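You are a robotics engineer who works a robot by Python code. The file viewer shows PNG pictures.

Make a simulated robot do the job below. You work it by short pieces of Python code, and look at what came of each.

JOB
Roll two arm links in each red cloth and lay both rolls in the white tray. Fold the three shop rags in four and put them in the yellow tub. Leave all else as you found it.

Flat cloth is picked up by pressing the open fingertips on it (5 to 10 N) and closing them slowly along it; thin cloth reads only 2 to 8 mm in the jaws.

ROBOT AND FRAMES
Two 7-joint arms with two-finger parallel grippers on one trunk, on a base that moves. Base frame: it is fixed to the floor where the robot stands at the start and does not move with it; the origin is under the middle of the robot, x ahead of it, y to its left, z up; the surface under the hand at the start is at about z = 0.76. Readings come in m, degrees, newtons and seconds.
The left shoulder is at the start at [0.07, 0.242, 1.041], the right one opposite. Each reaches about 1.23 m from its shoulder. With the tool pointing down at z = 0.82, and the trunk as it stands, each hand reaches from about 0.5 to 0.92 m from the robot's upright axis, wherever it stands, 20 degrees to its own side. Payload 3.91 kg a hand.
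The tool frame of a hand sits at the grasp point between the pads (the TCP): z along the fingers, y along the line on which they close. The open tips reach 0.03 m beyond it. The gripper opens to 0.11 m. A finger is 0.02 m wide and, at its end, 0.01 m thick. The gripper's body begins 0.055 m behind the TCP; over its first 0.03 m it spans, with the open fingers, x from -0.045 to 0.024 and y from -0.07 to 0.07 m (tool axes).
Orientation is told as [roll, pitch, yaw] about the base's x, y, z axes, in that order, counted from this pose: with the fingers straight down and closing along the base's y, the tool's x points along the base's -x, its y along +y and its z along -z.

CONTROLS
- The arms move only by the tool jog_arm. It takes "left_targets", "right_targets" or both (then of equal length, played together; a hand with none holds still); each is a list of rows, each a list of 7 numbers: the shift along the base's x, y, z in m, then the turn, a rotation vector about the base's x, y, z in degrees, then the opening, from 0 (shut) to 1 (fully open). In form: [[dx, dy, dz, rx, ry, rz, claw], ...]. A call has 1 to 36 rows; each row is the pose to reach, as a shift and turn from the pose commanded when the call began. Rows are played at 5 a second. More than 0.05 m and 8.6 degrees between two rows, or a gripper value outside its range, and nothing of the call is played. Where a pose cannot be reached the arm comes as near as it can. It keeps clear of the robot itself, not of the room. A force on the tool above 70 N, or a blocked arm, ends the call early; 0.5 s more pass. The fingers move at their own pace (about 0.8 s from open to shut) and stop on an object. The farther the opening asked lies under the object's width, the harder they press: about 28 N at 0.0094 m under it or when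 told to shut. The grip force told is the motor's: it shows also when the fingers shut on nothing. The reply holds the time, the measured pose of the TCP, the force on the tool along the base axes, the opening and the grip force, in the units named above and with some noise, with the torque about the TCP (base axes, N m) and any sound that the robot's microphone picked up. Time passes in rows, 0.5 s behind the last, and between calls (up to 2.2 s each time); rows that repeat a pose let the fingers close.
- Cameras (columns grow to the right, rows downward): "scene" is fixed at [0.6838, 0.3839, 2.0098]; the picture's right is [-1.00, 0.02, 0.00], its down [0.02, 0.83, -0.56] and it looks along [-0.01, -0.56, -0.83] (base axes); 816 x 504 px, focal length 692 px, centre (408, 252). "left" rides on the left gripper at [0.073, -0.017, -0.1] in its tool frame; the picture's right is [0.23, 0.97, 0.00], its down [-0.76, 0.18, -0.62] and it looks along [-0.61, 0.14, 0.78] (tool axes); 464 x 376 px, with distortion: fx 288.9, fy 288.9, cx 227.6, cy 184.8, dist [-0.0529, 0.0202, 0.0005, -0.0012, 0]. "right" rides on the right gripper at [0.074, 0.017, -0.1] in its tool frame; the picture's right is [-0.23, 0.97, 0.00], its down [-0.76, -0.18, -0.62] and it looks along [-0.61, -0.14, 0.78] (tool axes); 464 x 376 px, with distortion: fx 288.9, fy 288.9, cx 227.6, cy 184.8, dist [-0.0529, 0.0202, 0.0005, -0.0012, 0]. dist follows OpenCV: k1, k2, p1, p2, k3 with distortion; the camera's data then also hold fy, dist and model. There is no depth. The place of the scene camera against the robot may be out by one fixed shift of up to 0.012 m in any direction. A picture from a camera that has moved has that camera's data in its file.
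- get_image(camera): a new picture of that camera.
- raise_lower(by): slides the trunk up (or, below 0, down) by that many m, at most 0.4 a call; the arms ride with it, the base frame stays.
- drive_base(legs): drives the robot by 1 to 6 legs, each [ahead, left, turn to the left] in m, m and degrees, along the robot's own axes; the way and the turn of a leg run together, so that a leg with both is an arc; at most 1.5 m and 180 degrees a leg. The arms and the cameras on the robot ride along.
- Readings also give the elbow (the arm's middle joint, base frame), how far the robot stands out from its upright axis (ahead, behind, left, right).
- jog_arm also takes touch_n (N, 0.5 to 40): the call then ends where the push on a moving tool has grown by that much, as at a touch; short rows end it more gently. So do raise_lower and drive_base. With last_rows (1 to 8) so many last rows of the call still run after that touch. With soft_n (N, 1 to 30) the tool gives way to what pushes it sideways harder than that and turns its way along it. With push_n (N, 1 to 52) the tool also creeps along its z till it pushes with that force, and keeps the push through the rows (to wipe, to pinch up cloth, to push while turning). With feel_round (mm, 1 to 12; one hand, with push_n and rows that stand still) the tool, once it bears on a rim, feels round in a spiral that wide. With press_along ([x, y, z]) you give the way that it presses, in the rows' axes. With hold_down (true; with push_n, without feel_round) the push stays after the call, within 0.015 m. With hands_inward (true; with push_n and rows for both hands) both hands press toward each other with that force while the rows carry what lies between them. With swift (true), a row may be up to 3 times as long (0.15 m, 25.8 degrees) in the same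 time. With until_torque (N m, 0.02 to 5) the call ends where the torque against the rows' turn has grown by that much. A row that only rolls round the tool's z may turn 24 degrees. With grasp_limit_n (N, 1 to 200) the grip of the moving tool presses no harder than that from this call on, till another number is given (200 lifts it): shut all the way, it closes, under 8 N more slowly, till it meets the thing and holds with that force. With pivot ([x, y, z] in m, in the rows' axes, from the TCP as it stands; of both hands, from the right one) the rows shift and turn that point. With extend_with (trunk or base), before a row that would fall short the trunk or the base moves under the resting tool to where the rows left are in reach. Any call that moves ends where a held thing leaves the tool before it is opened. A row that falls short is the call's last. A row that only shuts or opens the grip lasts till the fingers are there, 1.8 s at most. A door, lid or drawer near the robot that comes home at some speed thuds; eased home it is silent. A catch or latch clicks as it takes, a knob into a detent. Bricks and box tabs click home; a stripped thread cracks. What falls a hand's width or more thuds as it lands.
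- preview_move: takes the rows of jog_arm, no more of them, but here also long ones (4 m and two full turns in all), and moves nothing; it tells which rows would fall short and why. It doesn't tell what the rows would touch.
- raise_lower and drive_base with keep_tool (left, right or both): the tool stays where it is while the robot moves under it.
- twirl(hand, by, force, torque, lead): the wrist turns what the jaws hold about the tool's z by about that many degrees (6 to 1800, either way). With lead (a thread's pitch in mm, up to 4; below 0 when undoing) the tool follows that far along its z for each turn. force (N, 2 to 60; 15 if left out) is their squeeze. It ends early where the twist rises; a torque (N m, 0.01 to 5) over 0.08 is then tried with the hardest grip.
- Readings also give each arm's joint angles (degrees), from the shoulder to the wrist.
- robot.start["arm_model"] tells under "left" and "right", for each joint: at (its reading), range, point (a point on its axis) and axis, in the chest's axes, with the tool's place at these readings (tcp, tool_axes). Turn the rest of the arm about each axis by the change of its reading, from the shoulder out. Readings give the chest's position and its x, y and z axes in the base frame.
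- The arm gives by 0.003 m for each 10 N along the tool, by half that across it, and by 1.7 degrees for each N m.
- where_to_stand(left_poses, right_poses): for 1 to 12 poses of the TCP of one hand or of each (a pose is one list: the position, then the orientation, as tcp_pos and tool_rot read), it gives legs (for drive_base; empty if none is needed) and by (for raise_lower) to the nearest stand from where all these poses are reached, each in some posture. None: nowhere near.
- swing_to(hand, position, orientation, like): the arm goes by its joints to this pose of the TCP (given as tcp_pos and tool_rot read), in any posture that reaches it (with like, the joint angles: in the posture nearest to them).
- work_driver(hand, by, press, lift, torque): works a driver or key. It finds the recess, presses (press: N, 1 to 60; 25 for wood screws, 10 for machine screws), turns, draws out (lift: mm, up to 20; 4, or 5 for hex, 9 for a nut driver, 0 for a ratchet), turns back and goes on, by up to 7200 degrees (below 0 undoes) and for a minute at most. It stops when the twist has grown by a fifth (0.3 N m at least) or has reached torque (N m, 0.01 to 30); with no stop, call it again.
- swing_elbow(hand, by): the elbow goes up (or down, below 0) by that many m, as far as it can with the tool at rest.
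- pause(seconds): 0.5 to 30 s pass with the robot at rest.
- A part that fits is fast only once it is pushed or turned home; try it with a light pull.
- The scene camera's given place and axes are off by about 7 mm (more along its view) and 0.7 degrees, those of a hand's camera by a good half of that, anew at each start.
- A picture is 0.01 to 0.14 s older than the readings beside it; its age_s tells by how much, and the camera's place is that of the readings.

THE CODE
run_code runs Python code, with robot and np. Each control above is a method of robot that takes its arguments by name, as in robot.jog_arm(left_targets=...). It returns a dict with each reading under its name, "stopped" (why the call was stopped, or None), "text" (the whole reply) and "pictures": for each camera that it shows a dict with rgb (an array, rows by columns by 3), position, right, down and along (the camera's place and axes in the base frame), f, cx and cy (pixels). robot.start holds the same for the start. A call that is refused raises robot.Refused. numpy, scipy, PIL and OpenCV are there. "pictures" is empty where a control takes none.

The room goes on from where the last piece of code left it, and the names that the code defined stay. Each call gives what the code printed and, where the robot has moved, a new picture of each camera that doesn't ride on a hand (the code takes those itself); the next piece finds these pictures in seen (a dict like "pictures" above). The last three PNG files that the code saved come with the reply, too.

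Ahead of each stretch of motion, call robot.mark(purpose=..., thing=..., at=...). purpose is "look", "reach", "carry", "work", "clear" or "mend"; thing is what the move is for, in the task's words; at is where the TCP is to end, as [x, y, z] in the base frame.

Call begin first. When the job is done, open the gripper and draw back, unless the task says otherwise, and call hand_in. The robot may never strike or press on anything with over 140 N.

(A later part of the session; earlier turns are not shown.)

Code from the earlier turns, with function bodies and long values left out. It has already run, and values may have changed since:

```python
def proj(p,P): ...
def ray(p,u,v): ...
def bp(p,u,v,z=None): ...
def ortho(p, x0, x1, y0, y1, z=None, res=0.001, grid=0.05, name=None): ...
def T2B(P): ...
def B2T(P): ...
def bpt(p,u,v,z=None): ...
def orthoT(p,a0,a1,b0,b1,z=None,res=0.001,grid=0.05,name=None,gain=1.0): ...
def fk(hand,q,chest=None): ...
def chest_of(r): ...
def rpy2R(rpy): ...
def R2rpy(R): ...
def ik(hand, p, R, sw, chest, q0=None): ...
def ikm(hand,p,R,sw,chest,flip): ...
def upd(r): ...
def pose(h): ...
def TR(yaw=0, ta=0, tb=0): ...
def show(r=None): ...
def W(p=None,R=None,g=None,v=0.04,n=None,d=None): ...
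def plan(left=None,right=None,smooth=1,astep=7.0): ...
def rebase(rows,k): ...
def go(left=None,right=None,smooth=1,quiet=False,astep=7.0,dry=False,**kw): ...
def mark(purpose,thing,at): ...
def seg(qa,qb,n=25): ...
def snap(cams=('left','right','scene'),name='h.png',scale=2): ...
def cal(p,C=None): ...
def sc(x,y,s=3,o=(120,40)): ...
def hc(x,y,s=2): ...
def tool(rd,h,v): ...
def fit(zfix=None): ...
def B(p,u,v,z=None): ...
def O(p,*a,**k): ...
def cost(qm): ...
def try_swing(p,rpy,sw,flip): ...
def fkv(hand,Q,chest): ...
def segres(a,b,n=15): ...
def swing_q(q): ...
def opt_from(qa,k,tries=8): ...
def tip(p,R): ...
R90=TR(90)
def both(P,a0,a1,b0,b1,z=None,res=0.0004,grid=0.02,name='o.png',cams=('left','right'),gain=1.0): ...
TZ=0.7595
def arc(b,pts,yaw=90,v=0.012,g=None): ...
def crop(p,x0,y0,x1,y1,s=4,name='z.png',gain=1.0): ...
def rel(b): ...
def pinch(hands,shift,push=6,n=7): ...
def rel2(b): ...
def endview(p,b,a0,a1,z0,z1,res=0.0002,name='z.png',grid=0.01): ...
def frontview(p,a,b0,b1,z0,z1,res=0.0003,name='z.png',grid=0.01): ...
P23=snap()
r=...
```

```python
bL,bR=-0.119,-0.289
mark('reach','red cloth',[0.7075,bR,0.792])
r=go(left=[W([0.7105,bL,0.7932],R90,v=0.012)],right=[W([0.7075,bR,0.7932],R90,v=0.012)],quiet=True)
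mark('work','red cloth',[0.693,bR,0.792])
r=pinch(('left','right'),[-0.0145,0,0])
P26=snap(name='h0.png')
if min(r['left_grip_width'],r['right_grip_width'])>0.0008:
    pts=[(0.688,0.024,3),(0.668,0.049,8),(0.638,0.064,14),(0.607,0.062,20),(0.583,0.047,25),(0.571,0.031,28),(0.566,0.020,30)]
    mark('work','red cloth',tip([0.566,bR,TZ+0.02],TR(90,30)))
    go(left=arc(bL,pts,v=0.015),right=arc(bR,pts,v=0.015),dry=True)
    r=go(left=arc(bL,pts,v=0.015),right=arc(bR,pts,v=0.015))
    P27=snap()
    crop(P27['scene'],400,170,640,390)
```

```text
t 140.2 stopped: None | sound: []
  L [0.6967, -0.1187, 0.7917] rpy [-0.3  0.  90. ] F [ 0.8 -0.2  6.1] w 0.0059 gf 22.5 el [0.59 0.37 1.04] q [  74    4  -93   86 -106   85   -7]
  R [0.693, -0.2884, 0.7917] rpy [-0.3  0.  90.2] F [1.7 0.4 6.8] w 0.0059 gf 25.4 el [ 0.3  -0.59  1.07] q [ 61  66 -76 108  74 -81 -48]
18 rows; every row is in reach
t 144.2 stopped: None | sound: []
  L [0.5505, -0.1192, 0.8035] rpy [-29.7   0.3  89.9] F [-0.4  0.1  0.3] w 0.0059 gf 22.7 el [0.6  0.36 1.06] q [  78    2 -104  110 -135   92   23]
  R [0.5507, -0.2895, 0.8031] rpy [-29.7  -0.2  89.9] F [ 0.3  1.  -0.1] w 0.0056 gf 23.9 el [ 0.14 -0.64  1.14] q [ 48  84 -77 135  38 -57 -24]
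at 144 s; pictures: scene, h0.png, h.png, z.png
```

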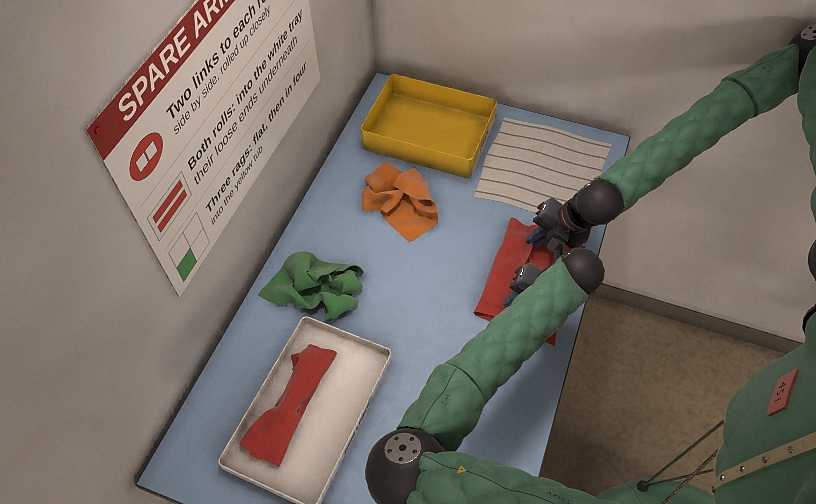

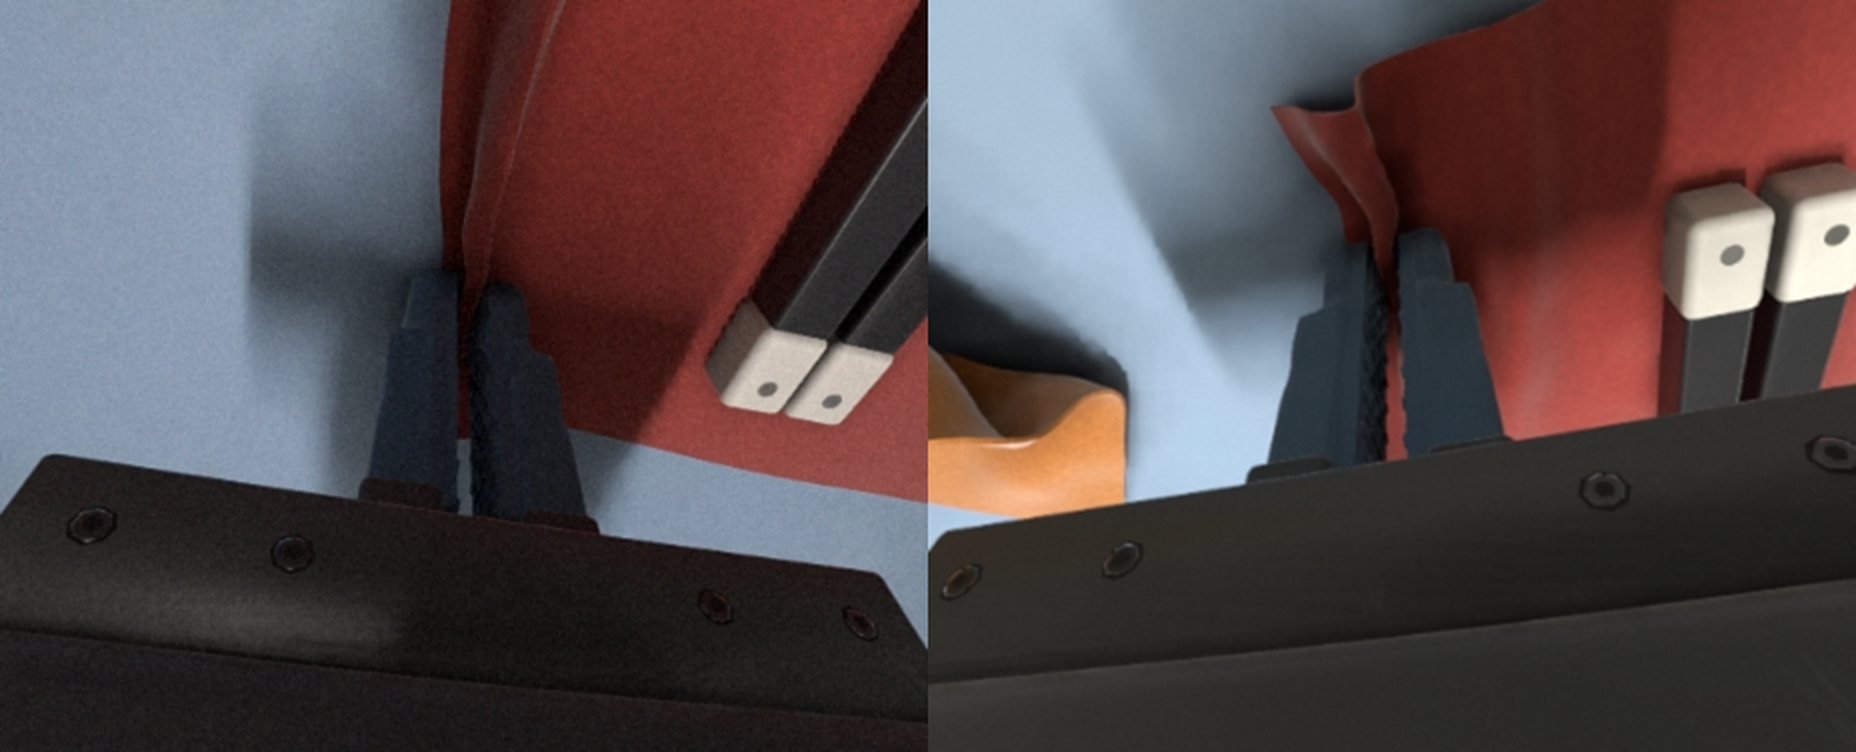

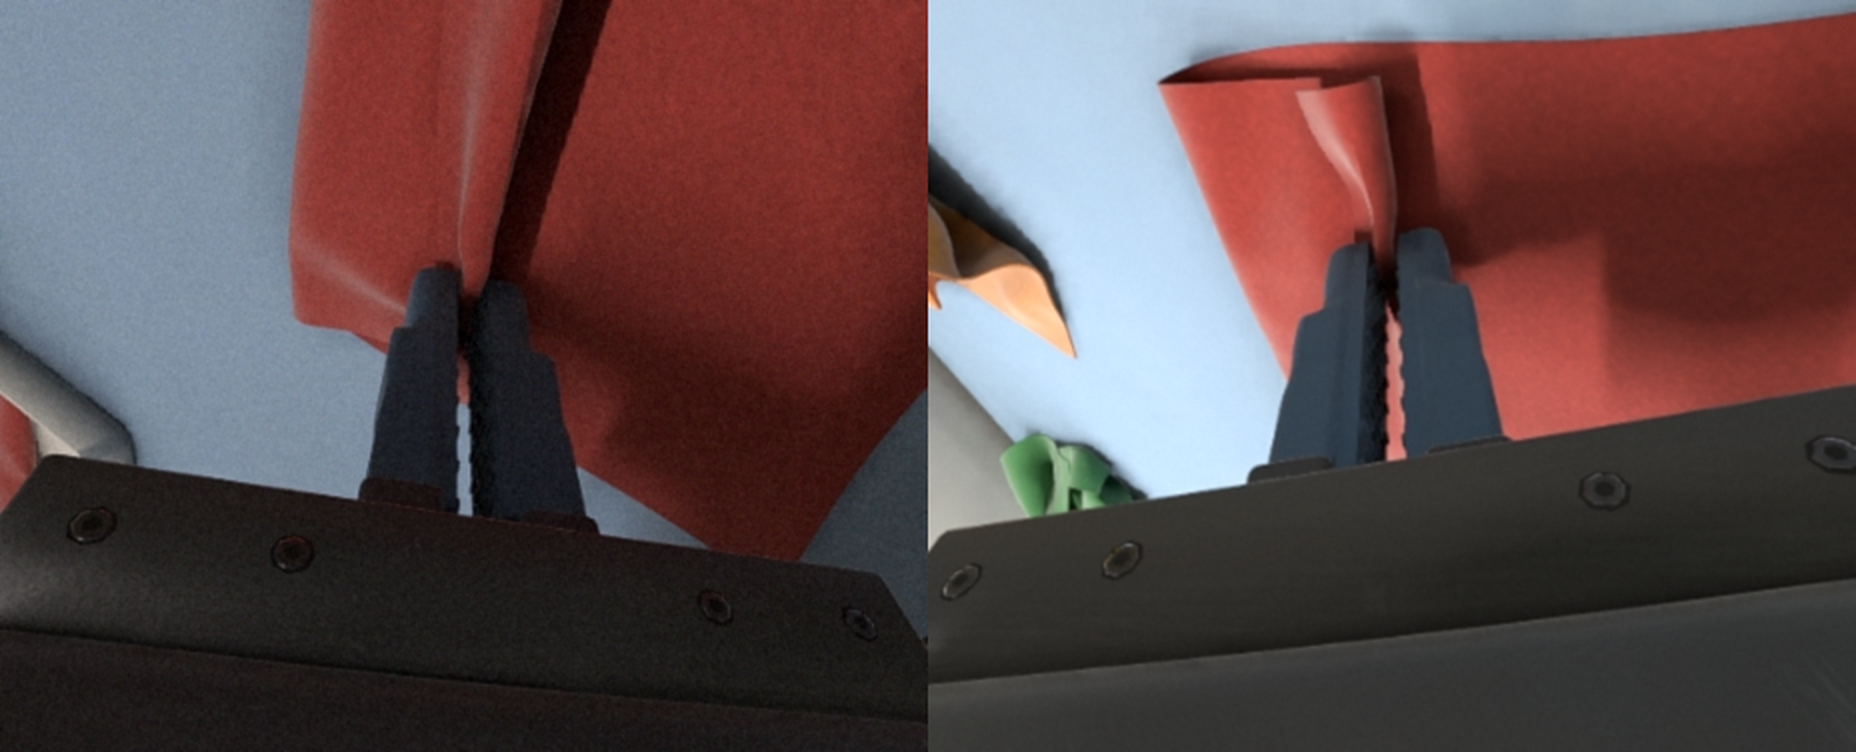

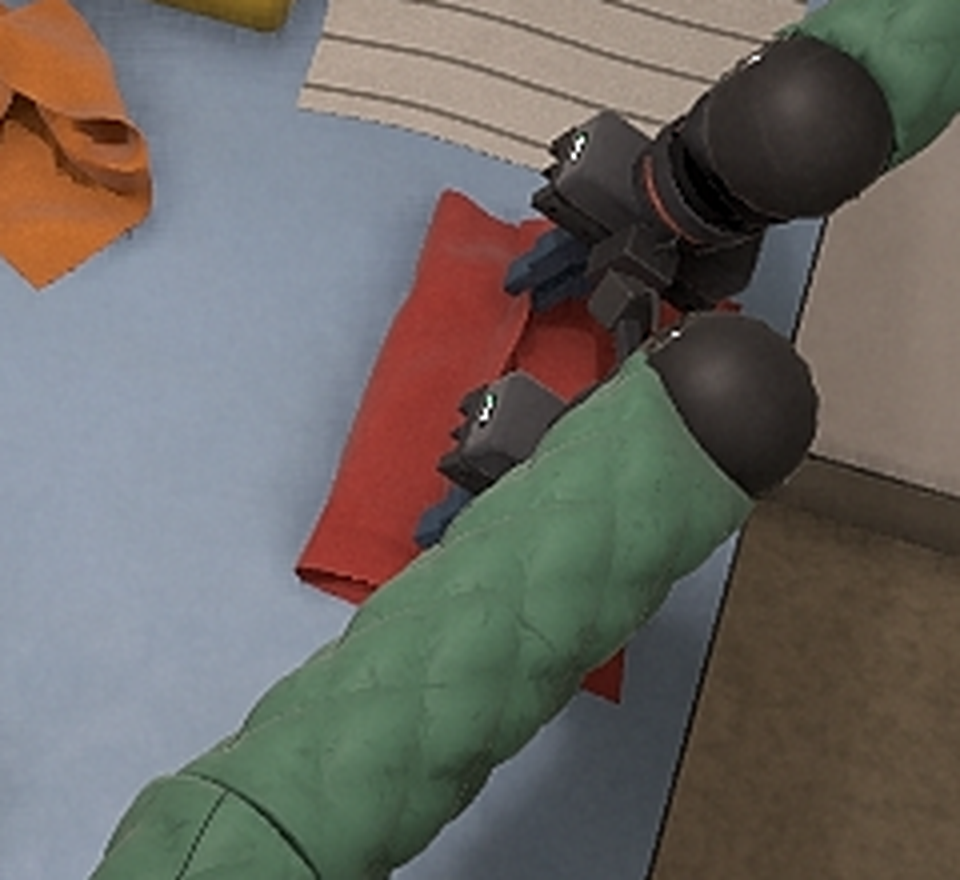

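```python
def rel(b): return [W(g=0.031,n=4),W(tip([0.552,b,TZ+0.034],TR(90,26)),TR(90,26),v=0.012),W(tip([0.52,b,TZ+0.05],TR(90,14)),TR(90,14),v=0.025),W([0.478,b,0.84],R90,v=0.025)]
mark('reach','red cloth',[0.478,bR,0.84])
go(left=rel(bL),right=rel(bR),dry=True)
r=go(left=rel(bL),right=rel(bR))
P28=snap()
crop(P28['scene'],400,170,640,390)
both(P28,0.42,0.68,-0.36,-0.04,z=TZ+0.002)
```

```text
11 rows; every row is in reach
t 147.1 stopped: None | sound: []
  L [0.4776, -0.119, 0.84] rpy [-0.5 -0.2 90. ] F [-0.2  0.1 -0.1] w 0.0314 gf 0.1 el [0.59 0.37 1.03] q [  73    4  -93  111 -108   92   18]
  R [0.4776, -0.2891, 0.8403] rpy [-0.3  0.2 90. ] F [ 0.2  0.2 -0.4] w 0.031 gf 0.1 el [ 0.14 -0.65  1.15] q [ 53  85 -73 136  72 -78 -38]
at 147 s; pictures: scene, h.png, z.png, o.png
```

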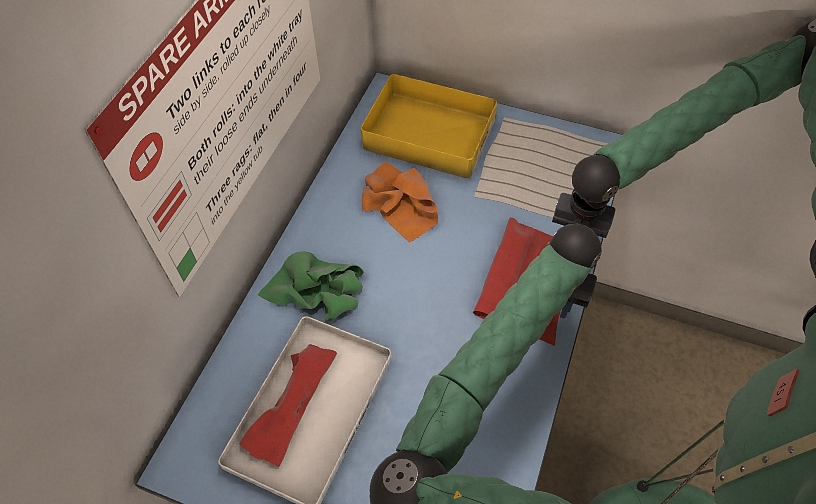

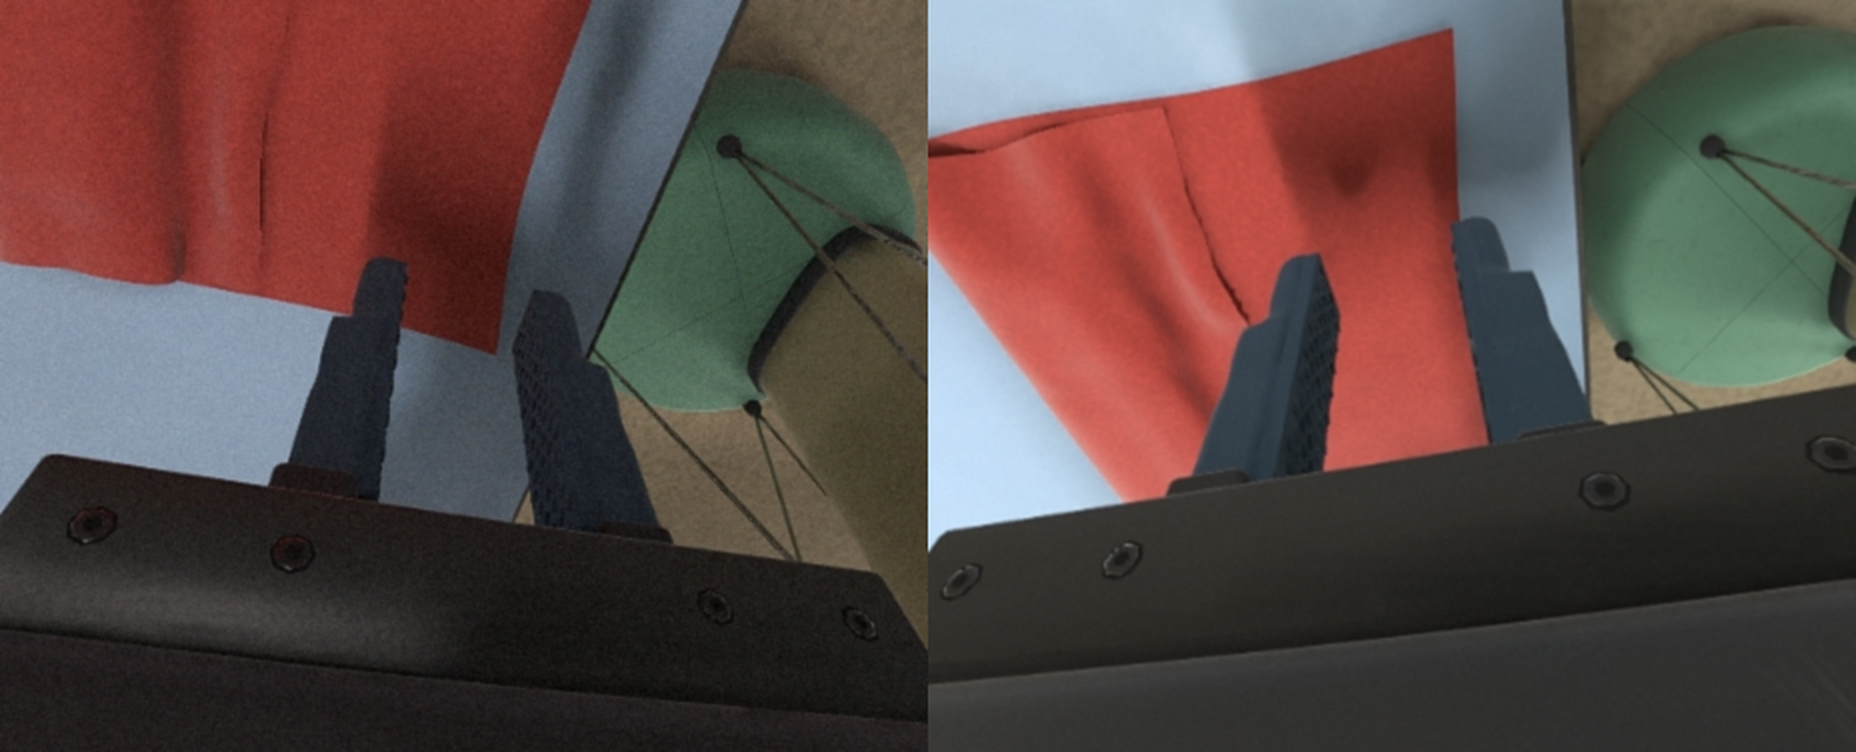

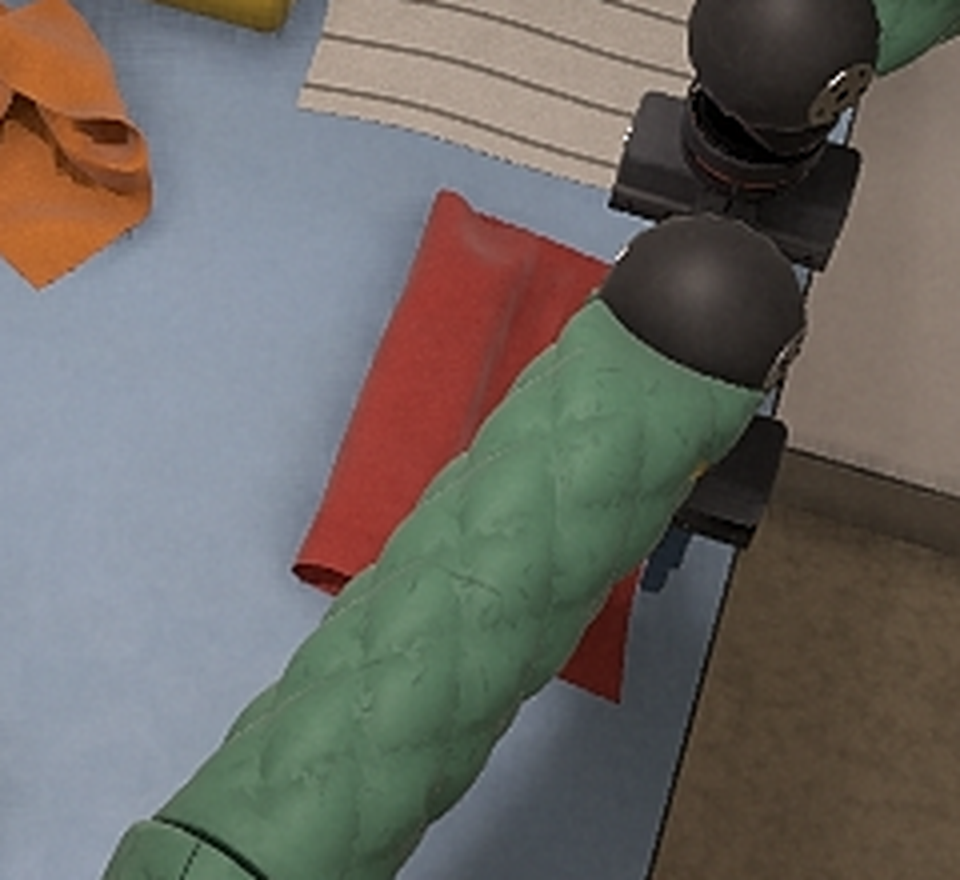

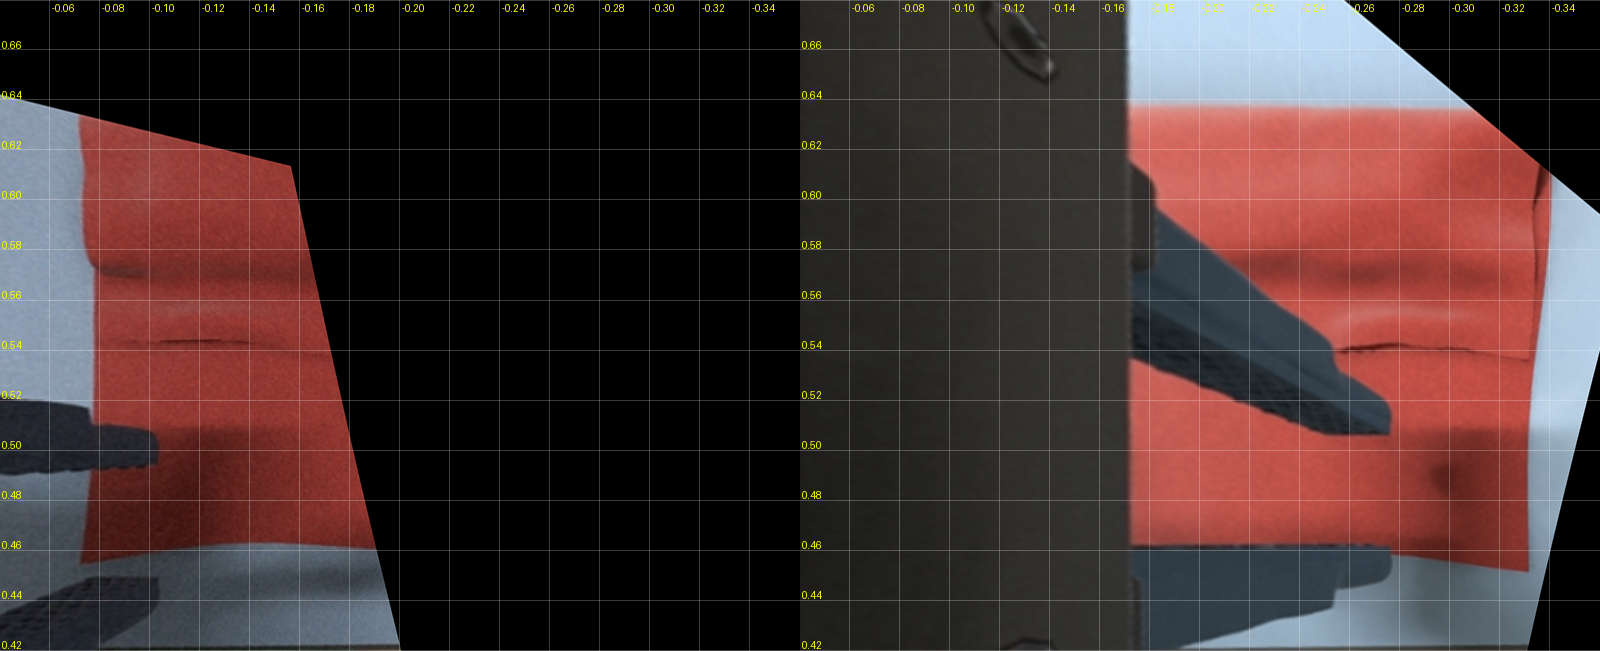

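```python
mark('mend','red cloth',[0.553,bR,0.794])
wl=[W([0.545,bL,0.825],R90,0.036,v=0.025),W([0.553,bL,0.805],v=0.012),W([0.553,bL,0.7938],v=0.005),W(n=1)]
wr=[W([0.543,bR,0.825],R90,0.036,v=0.025),W([0.551,bR,0.805],v=0.012),W([0.551,bR,0.7938],v=0.005),W(n=1)]
r=go(left=wl,right=wr)
P29=snap(name='h0.png')
w=[W(d=[0.002,0,0],n=1),W(d=[0.011,0,0],g=0.0,n=7),W(n=2)]
r=go(left=w,right=w,smooth=0)
P30=snap()
```

```text
t 149.2 stopped: None | sound: []
  L [0.553, -0.1193, 0.7939] rpy [ 0.2 -0.2 90. ] F [-0.3  0.2  0. ] w 0.0356 gf 0.0 el [0.58 0.38 1.02] q [  72    5  -94  102 -110   88    8]
  R [0.5514, -0.2894, 0.7936] rpy [ 0.1 -0.1 90.1] F [-0.1  0.1 -0.1] w 0.037 gf 0.1 el [ 0.2  -0.63  1.11] q [ 55  77 -76 125  71 -78 -41]
t 151.3 stopped: None | sound: []
  L [0.5664, -0.1191, 0.7941] rpy [ 0.4 -0.1 90. ] F [-0.7  0.2  1.5] w 0.0017 gf 24.0 el [0.58 0.38 1.02] q [  72    5  -94  101 -109   88    7]
  R [0.5644, -0.2892, 0.7938] rpy [ 0.3 -0.1 89.9] F [-0.1  0.3  0. ] w 0.0017 gf 27.0 el [ 0.21 -0.63  1.1 ] q [ 55  76 -76 124  72 -78 -41]
at 151 s; pictures: scene, h0.png, h.png
```

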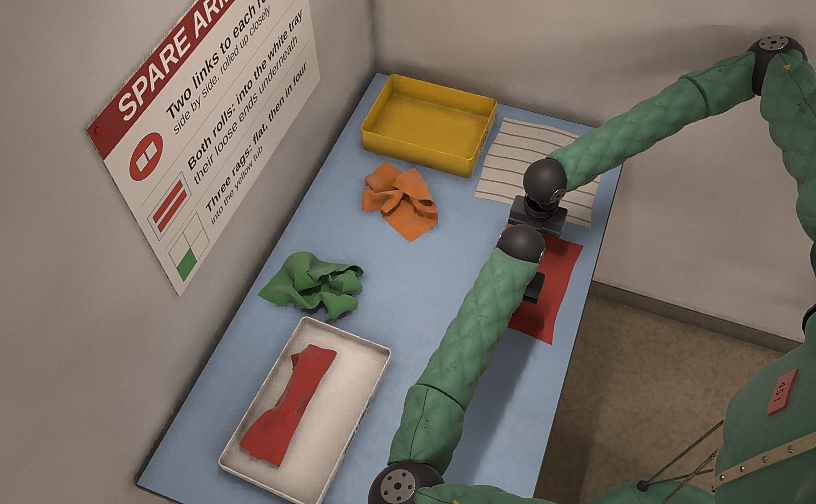

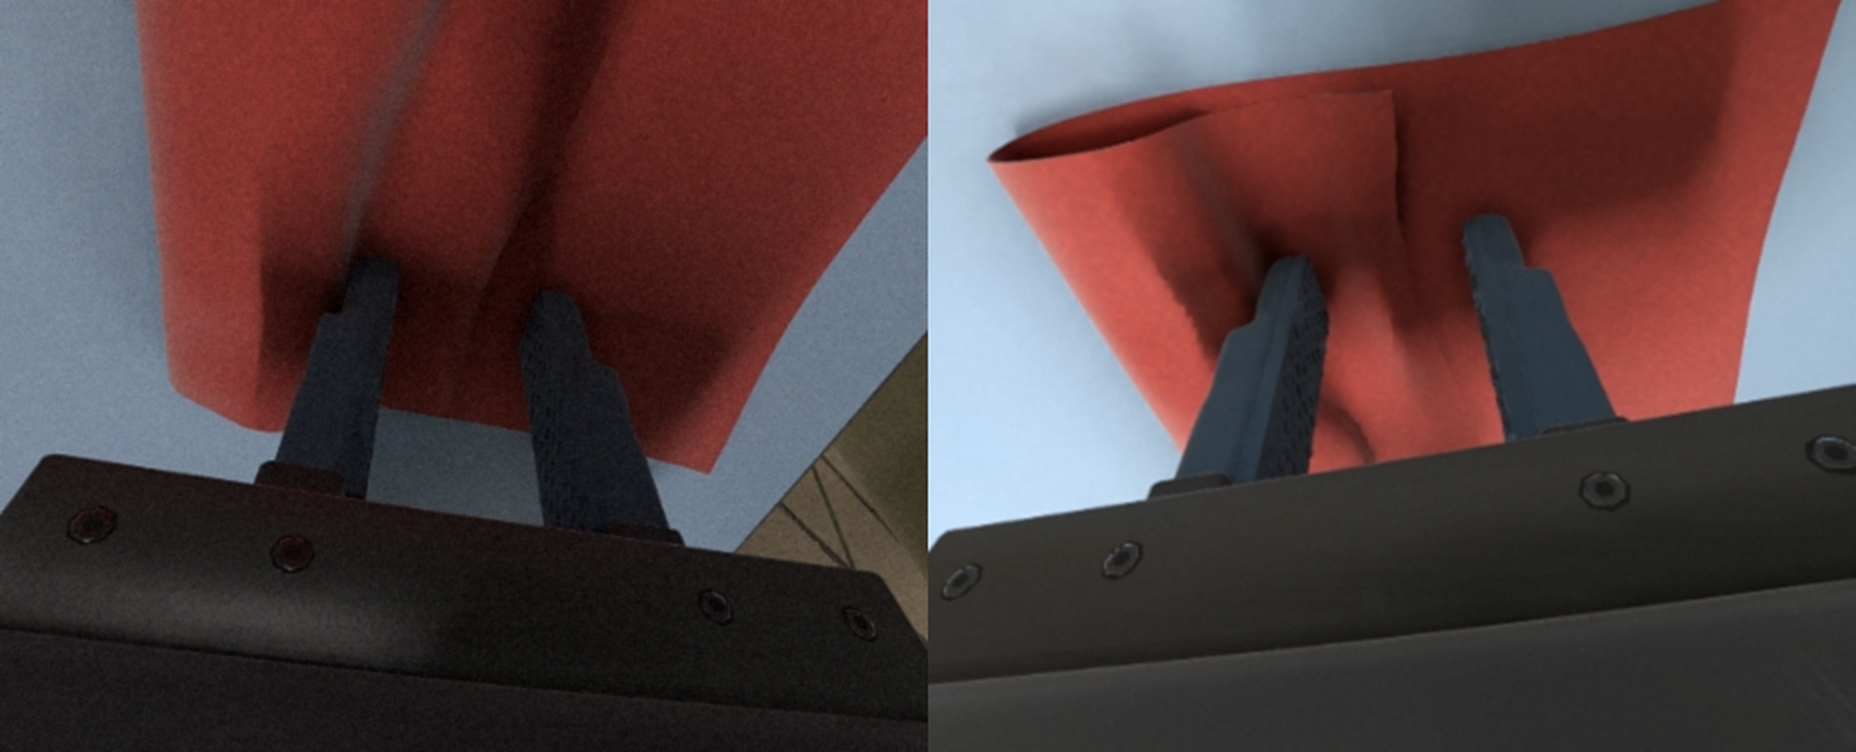

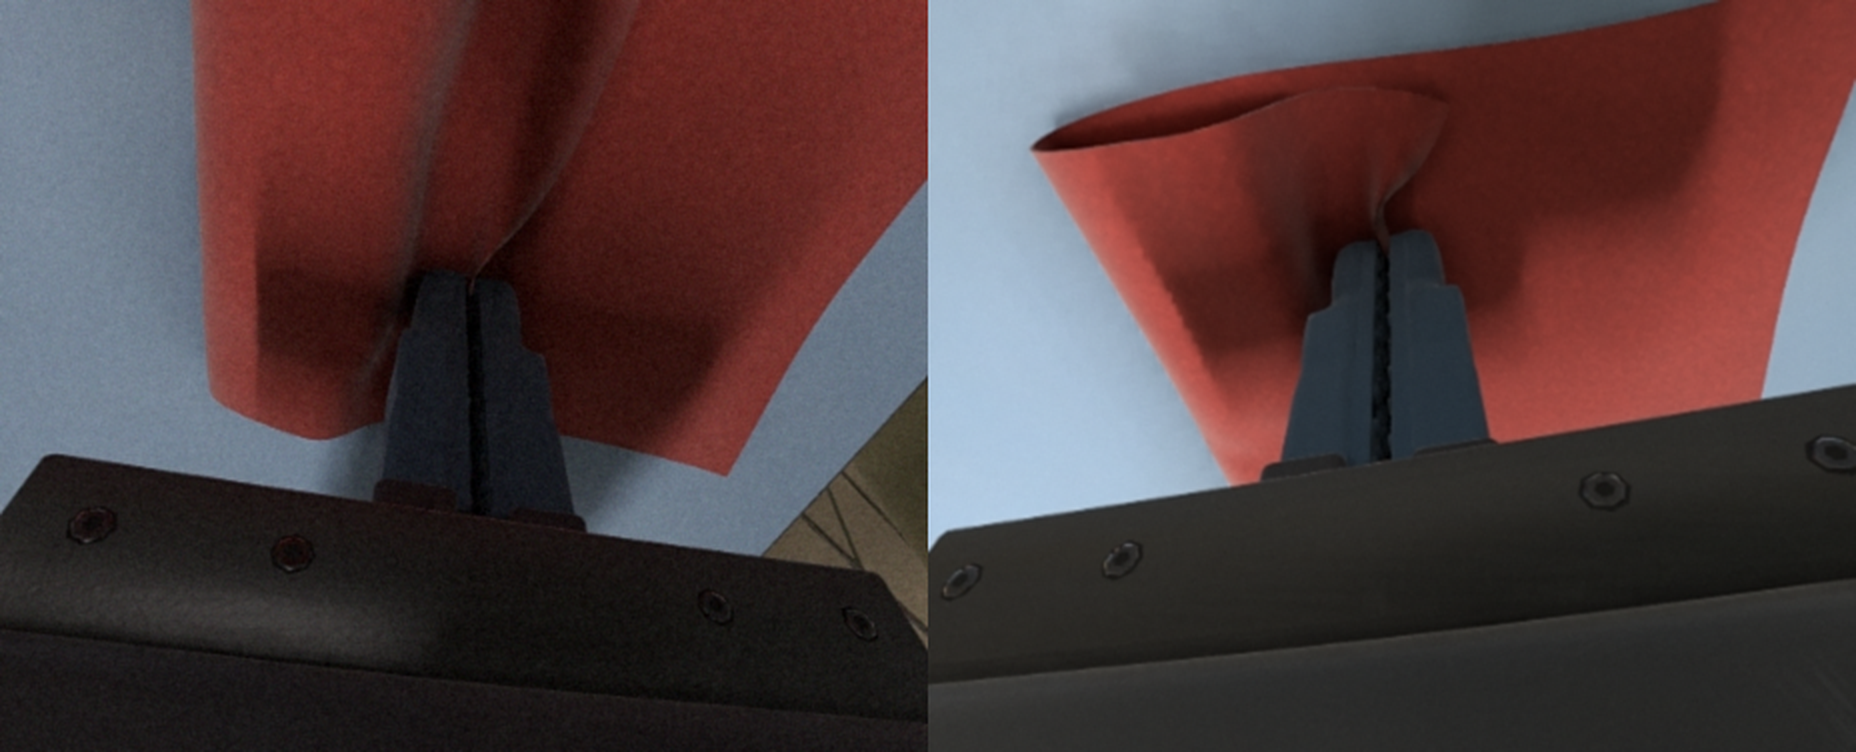

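```python
pts=[(0.572,0.03,-2),(0.592,0.058,-6),(0.625,0.074,-11),(0.662,0.068,-16),(0.693,0.046,-20),(0.709,0.023,-22),(0.713,0.012,-22)]
mark('mend','red cloth',tip([0.713,bR,TZ+0.012],TR(90,-22)))
r=go(left=arc(bL,pts,v=0.018),right=arc(bR,pts,v=0.018))
P31=snap(name='h0.png')
```

```text
t 155.1 stopped: None | sound: []
  L [0.7239, -0.1188, 0.7988] rpy [21.6  0.1 90.1] F [-0.3 -0.1  0.5] w 0.0017 gf 24.0 el [0.58 0.34 1.02] q [ 71   1 -86  71 -89  94 -20]
  R [0.7243, -0.2887, 0.7988] rpy [21.7  0.2 90. ] F [ 0.4  0.3 -0.3] w 0.0017 gf 26.9 el [ 0.36 -0.55  1.06] q [  64   57  -76   94   88 -100  -54]
at 155 s; pictures: scene, h0.png
```

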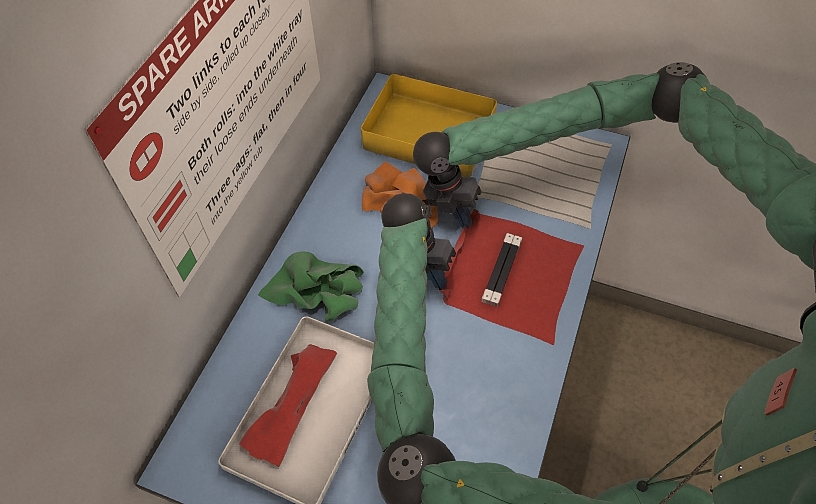

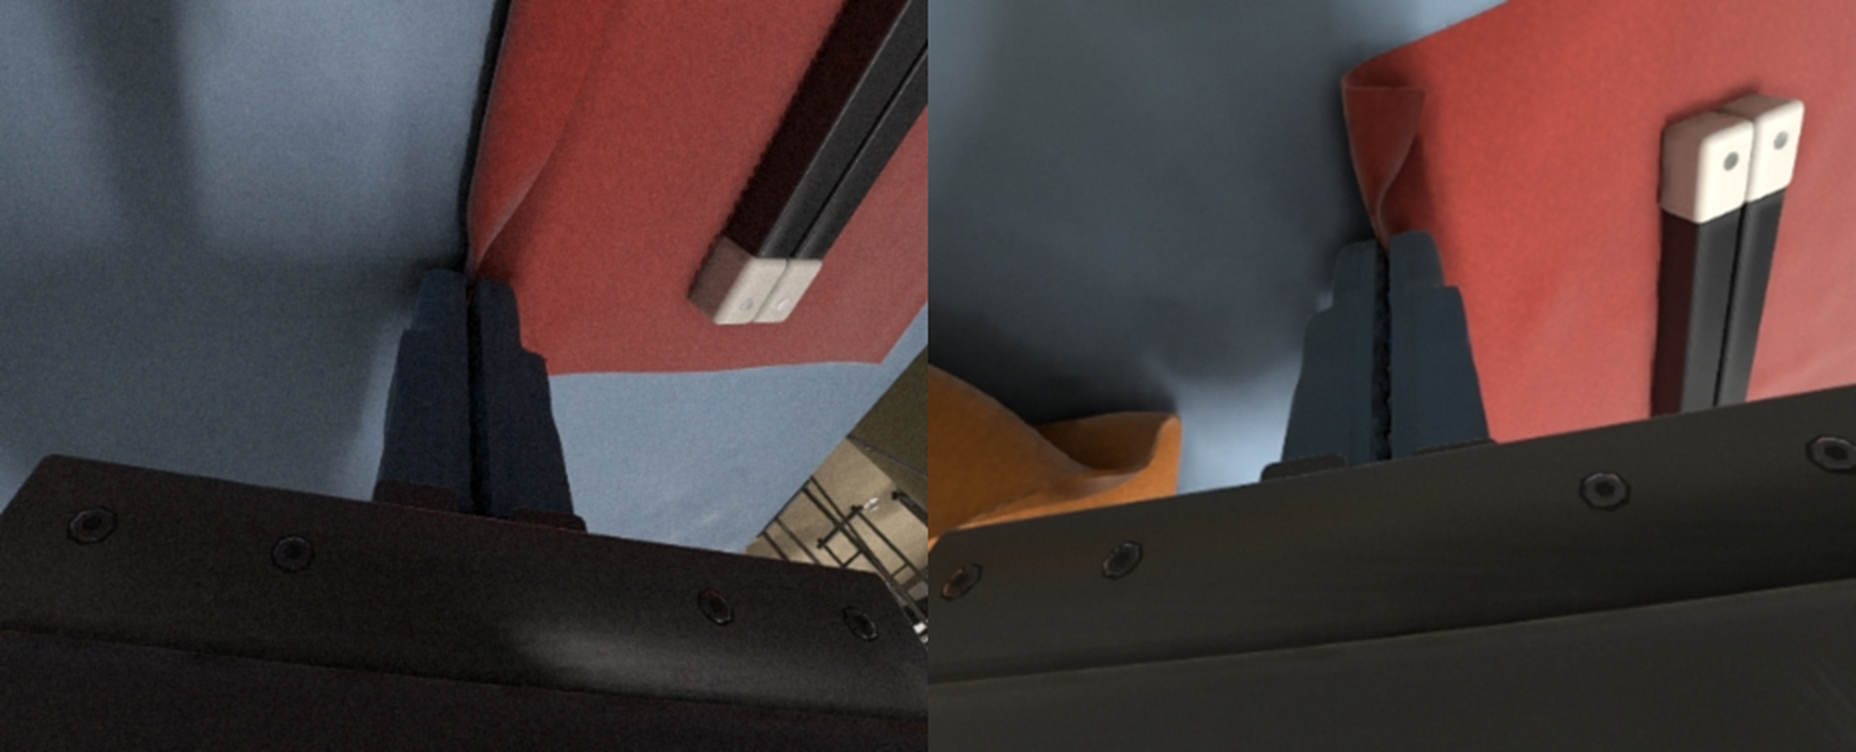

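```python
def rel2(b,a0=0.713): return [W(tip([a0+0.002,b,TZ+0.010],TR(90,-14)),TR(90,-14),g=0.028,n=4),W(tip([a0+0.029,b,TZ+0.008],TR(90,-8)),TR(90,-8),v=0.01),W(tip([a0+0.032,b,TZ+0.05],R90),R90,v=0.02)]
mark('mend','arm links',[0.64,-0.206,0.86])
r=go(left=rel2(bL)+[W([0.66,-0.02,0.87],R90,0.032,v=0.03)],right=rel2(bR)+[W([0.64,-0.215,0.87],R90,0.056,v=0.03)])
P32=snap()
both(P32,0.54,0.78,-0.36,-0.04,z=TZ+0.002,cams=('scene','right'))
O(P32['right'],0.56,0.68,-0.32,-0.08,z=TZ+0.018,res=0.0003,grid=0.02,name='r.png')
```

```text
t 159.4 stopped: None | sound: []
  L [0.6605, -0.0187, 0.8704] rpy [ 0.3 -0.1 90.1] F [-0.1  0.1 -0.2] w 0.0314 gf 0.0 el [0.59 0.48 1.07] q [  77   15  -89  102 -103   90   -3]
  R [0.6402, -0.215, 0.8703] rpy [ 0.   0.  90.1] F [ 0.2 -0.  -0.1] w 0.0561 gf 0.1 el [ 0.3  -0.59  1.08] q [ 63  66 -72 120  76 -89 -37]
at 159 s; pictures: scene, h.png, o.png, r.png
```

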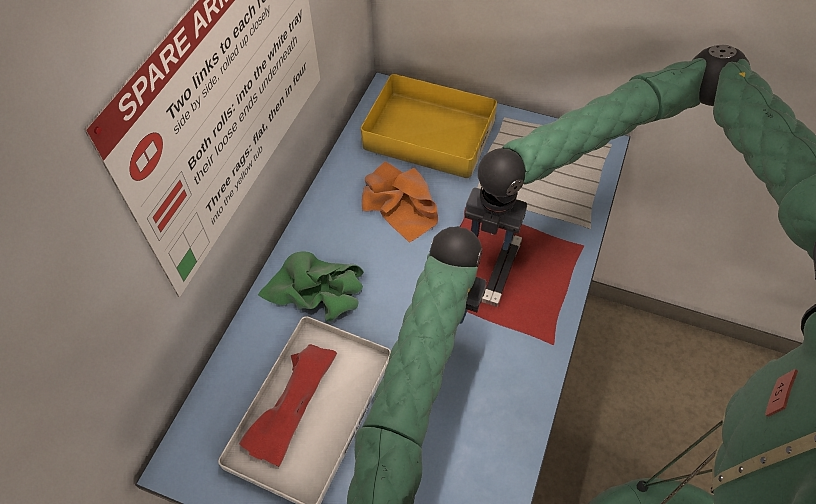

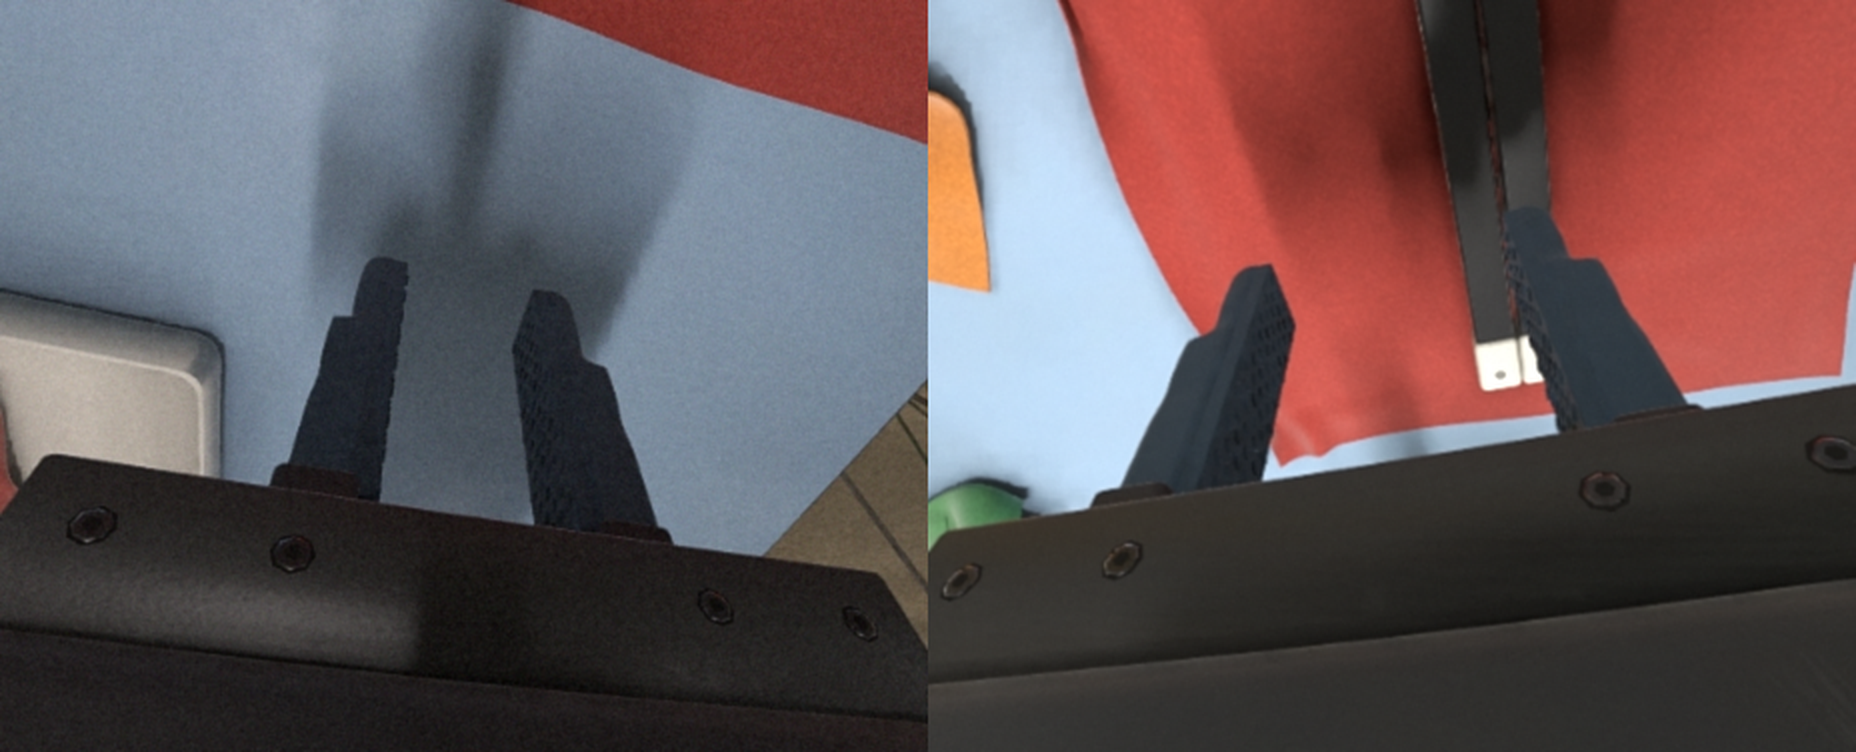

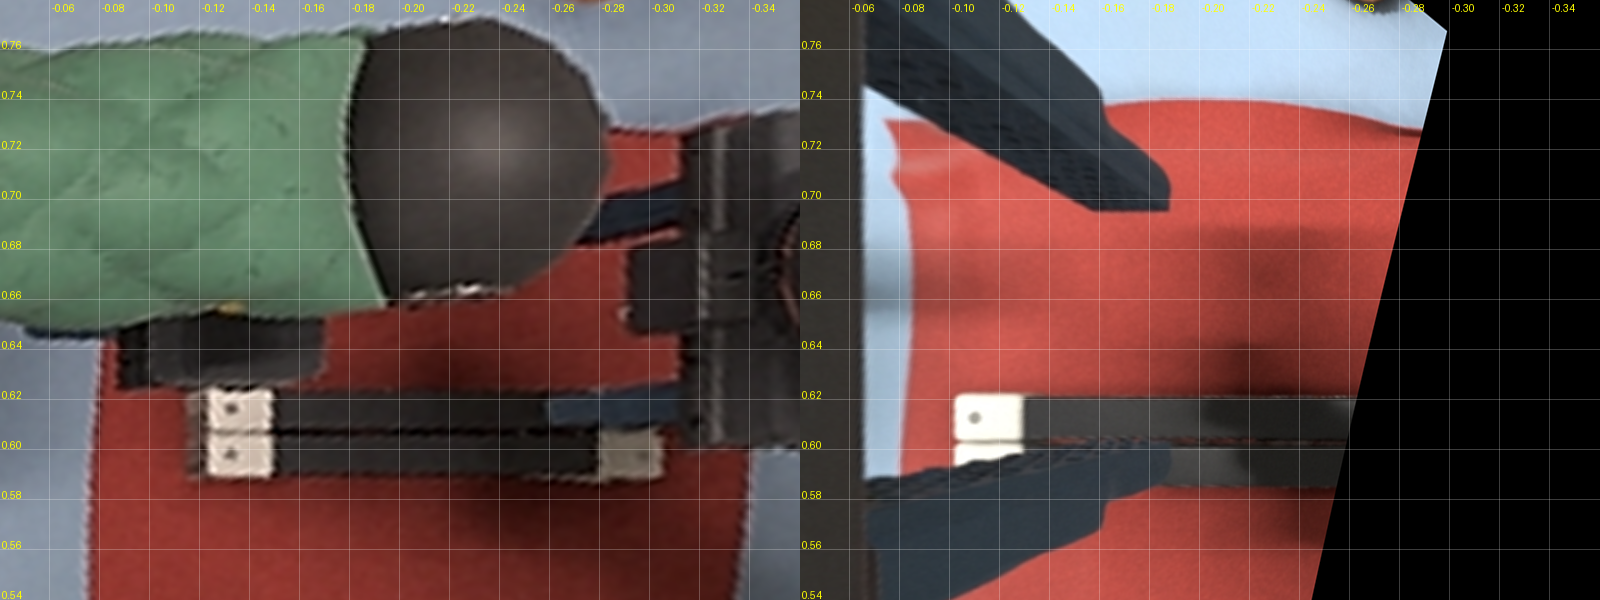

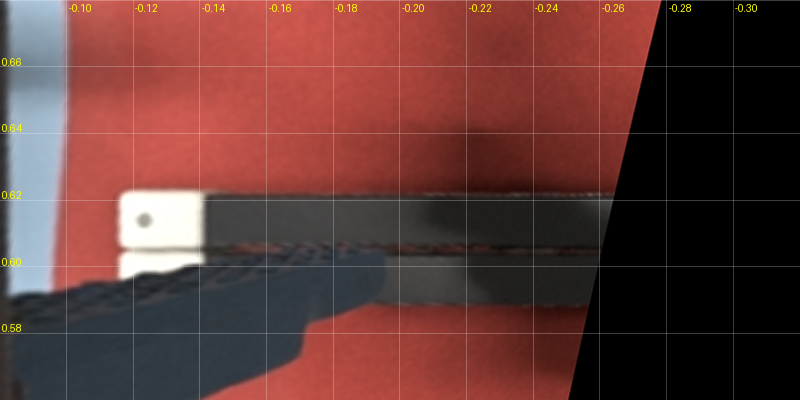

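```python
mark('mend','arm links',[0.605,-0.2045,TZ+0.0385])
r=go(right=[W([0.607,-0.2045,0.825],R90,0.05,v=0.025),W([0.605,-0.2045,TZ+0.0385],v=0.01),W(n=1),W(g=0.015,n=4),W(n=1)])
if 0.028<r['right_grip_width']<0.036:
    mark('carry','arm links',[0.7165,-0.2045,TZ+0.0392])
    r=go(right=[W(d=[0.003,0,0.022],v=0.012),W([0.705,-0.2045,0.822],v=0.03),W([0.7165,-0.2045,0.812],v=0.012),W([0.7165,-0.2045,TZ+0.0395],v=0.006),W(n=1),W(g=0.048,n=3)])
    mark('reach','red cloth',[0.48,bR,0.84])
    r=go(right=[W(d=[0,0,0.04],v=0.02),W([0.62,-0.27,0.86],g=0.04),W([0.48,bR,0.84],R90,0.032,v=0.035)],left=[W([0.63,-0.02,0.87]),W([0.56,-0.06,0.86]),W([0.48,bL,0.84],R90,0.032,v=0.035)])
    P33=snap()
    both(P33,0.42,0.78,-0.36,-0.04,z=TZ+0.002,cams=('left','right','scene'),res=0.0005)
```

```text
t 171.9 stopped: None | sound: []
  L [0.6604, -0.0188, 0.8704] rpy [ 0.3 -0.1 90.1] F [-0.4  0.1  0. ] w 0.0314 gf 0.0 el [0.59 0.48 1.07] q [  77   15  -89  102 -103   90   -3]
  R [0.605, -0.2046, 0.7981] rpy [ 0.2 -0.2 90.1] F [ 0.4  0.1 -0.6] w 0.033 gf 24.4 el [ 0.29 -0.59  1.06] q [ 58  66 -76 122  71 -83 -35]
t 180.3 stopped: None | sound: []
  L [0.6605, -0.0187, 0.8704] rpy [ 0.3 -0.1 90.1] F [-0.1  0.1 -0.3] w 0.0314 gf 0.1 el [0.59 0.48 1.07] q [  77   15  -89  102 -103   90   -3]
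  R [0.7171, -0.2047, 0.7989] rpy [ 0.3 -0.3 90.1] F [ 0.3 -0.1  0.1] w 0.0479 gf 0.1 el [ 0.35 -0.55  1.05] q [ 62  58 -75 108  73 -85 -42]
t 183.7 stopped: None | sound: []
  L [0.4796, -0.1209, 0.8399] rpy [-0.3  0.1 89.9] F [-0.2  0.  -0.2] w 0.0314 gf 0.0 el [0.59 0.37 1.03] q [  73    4  -93  111 -108   92   17]
  R [0.4794, -0.2893, 0.8402] rpy [ 0.   0.  90.1] F [ 0.3  0.3 -0.3] w 0.0337 gf 0.0 el [ 0.14 -0.64  1.15] q [ 53  85 -73 135  73 -78 -38]
at 184 s; pictures: scene, h.png, o.png
```

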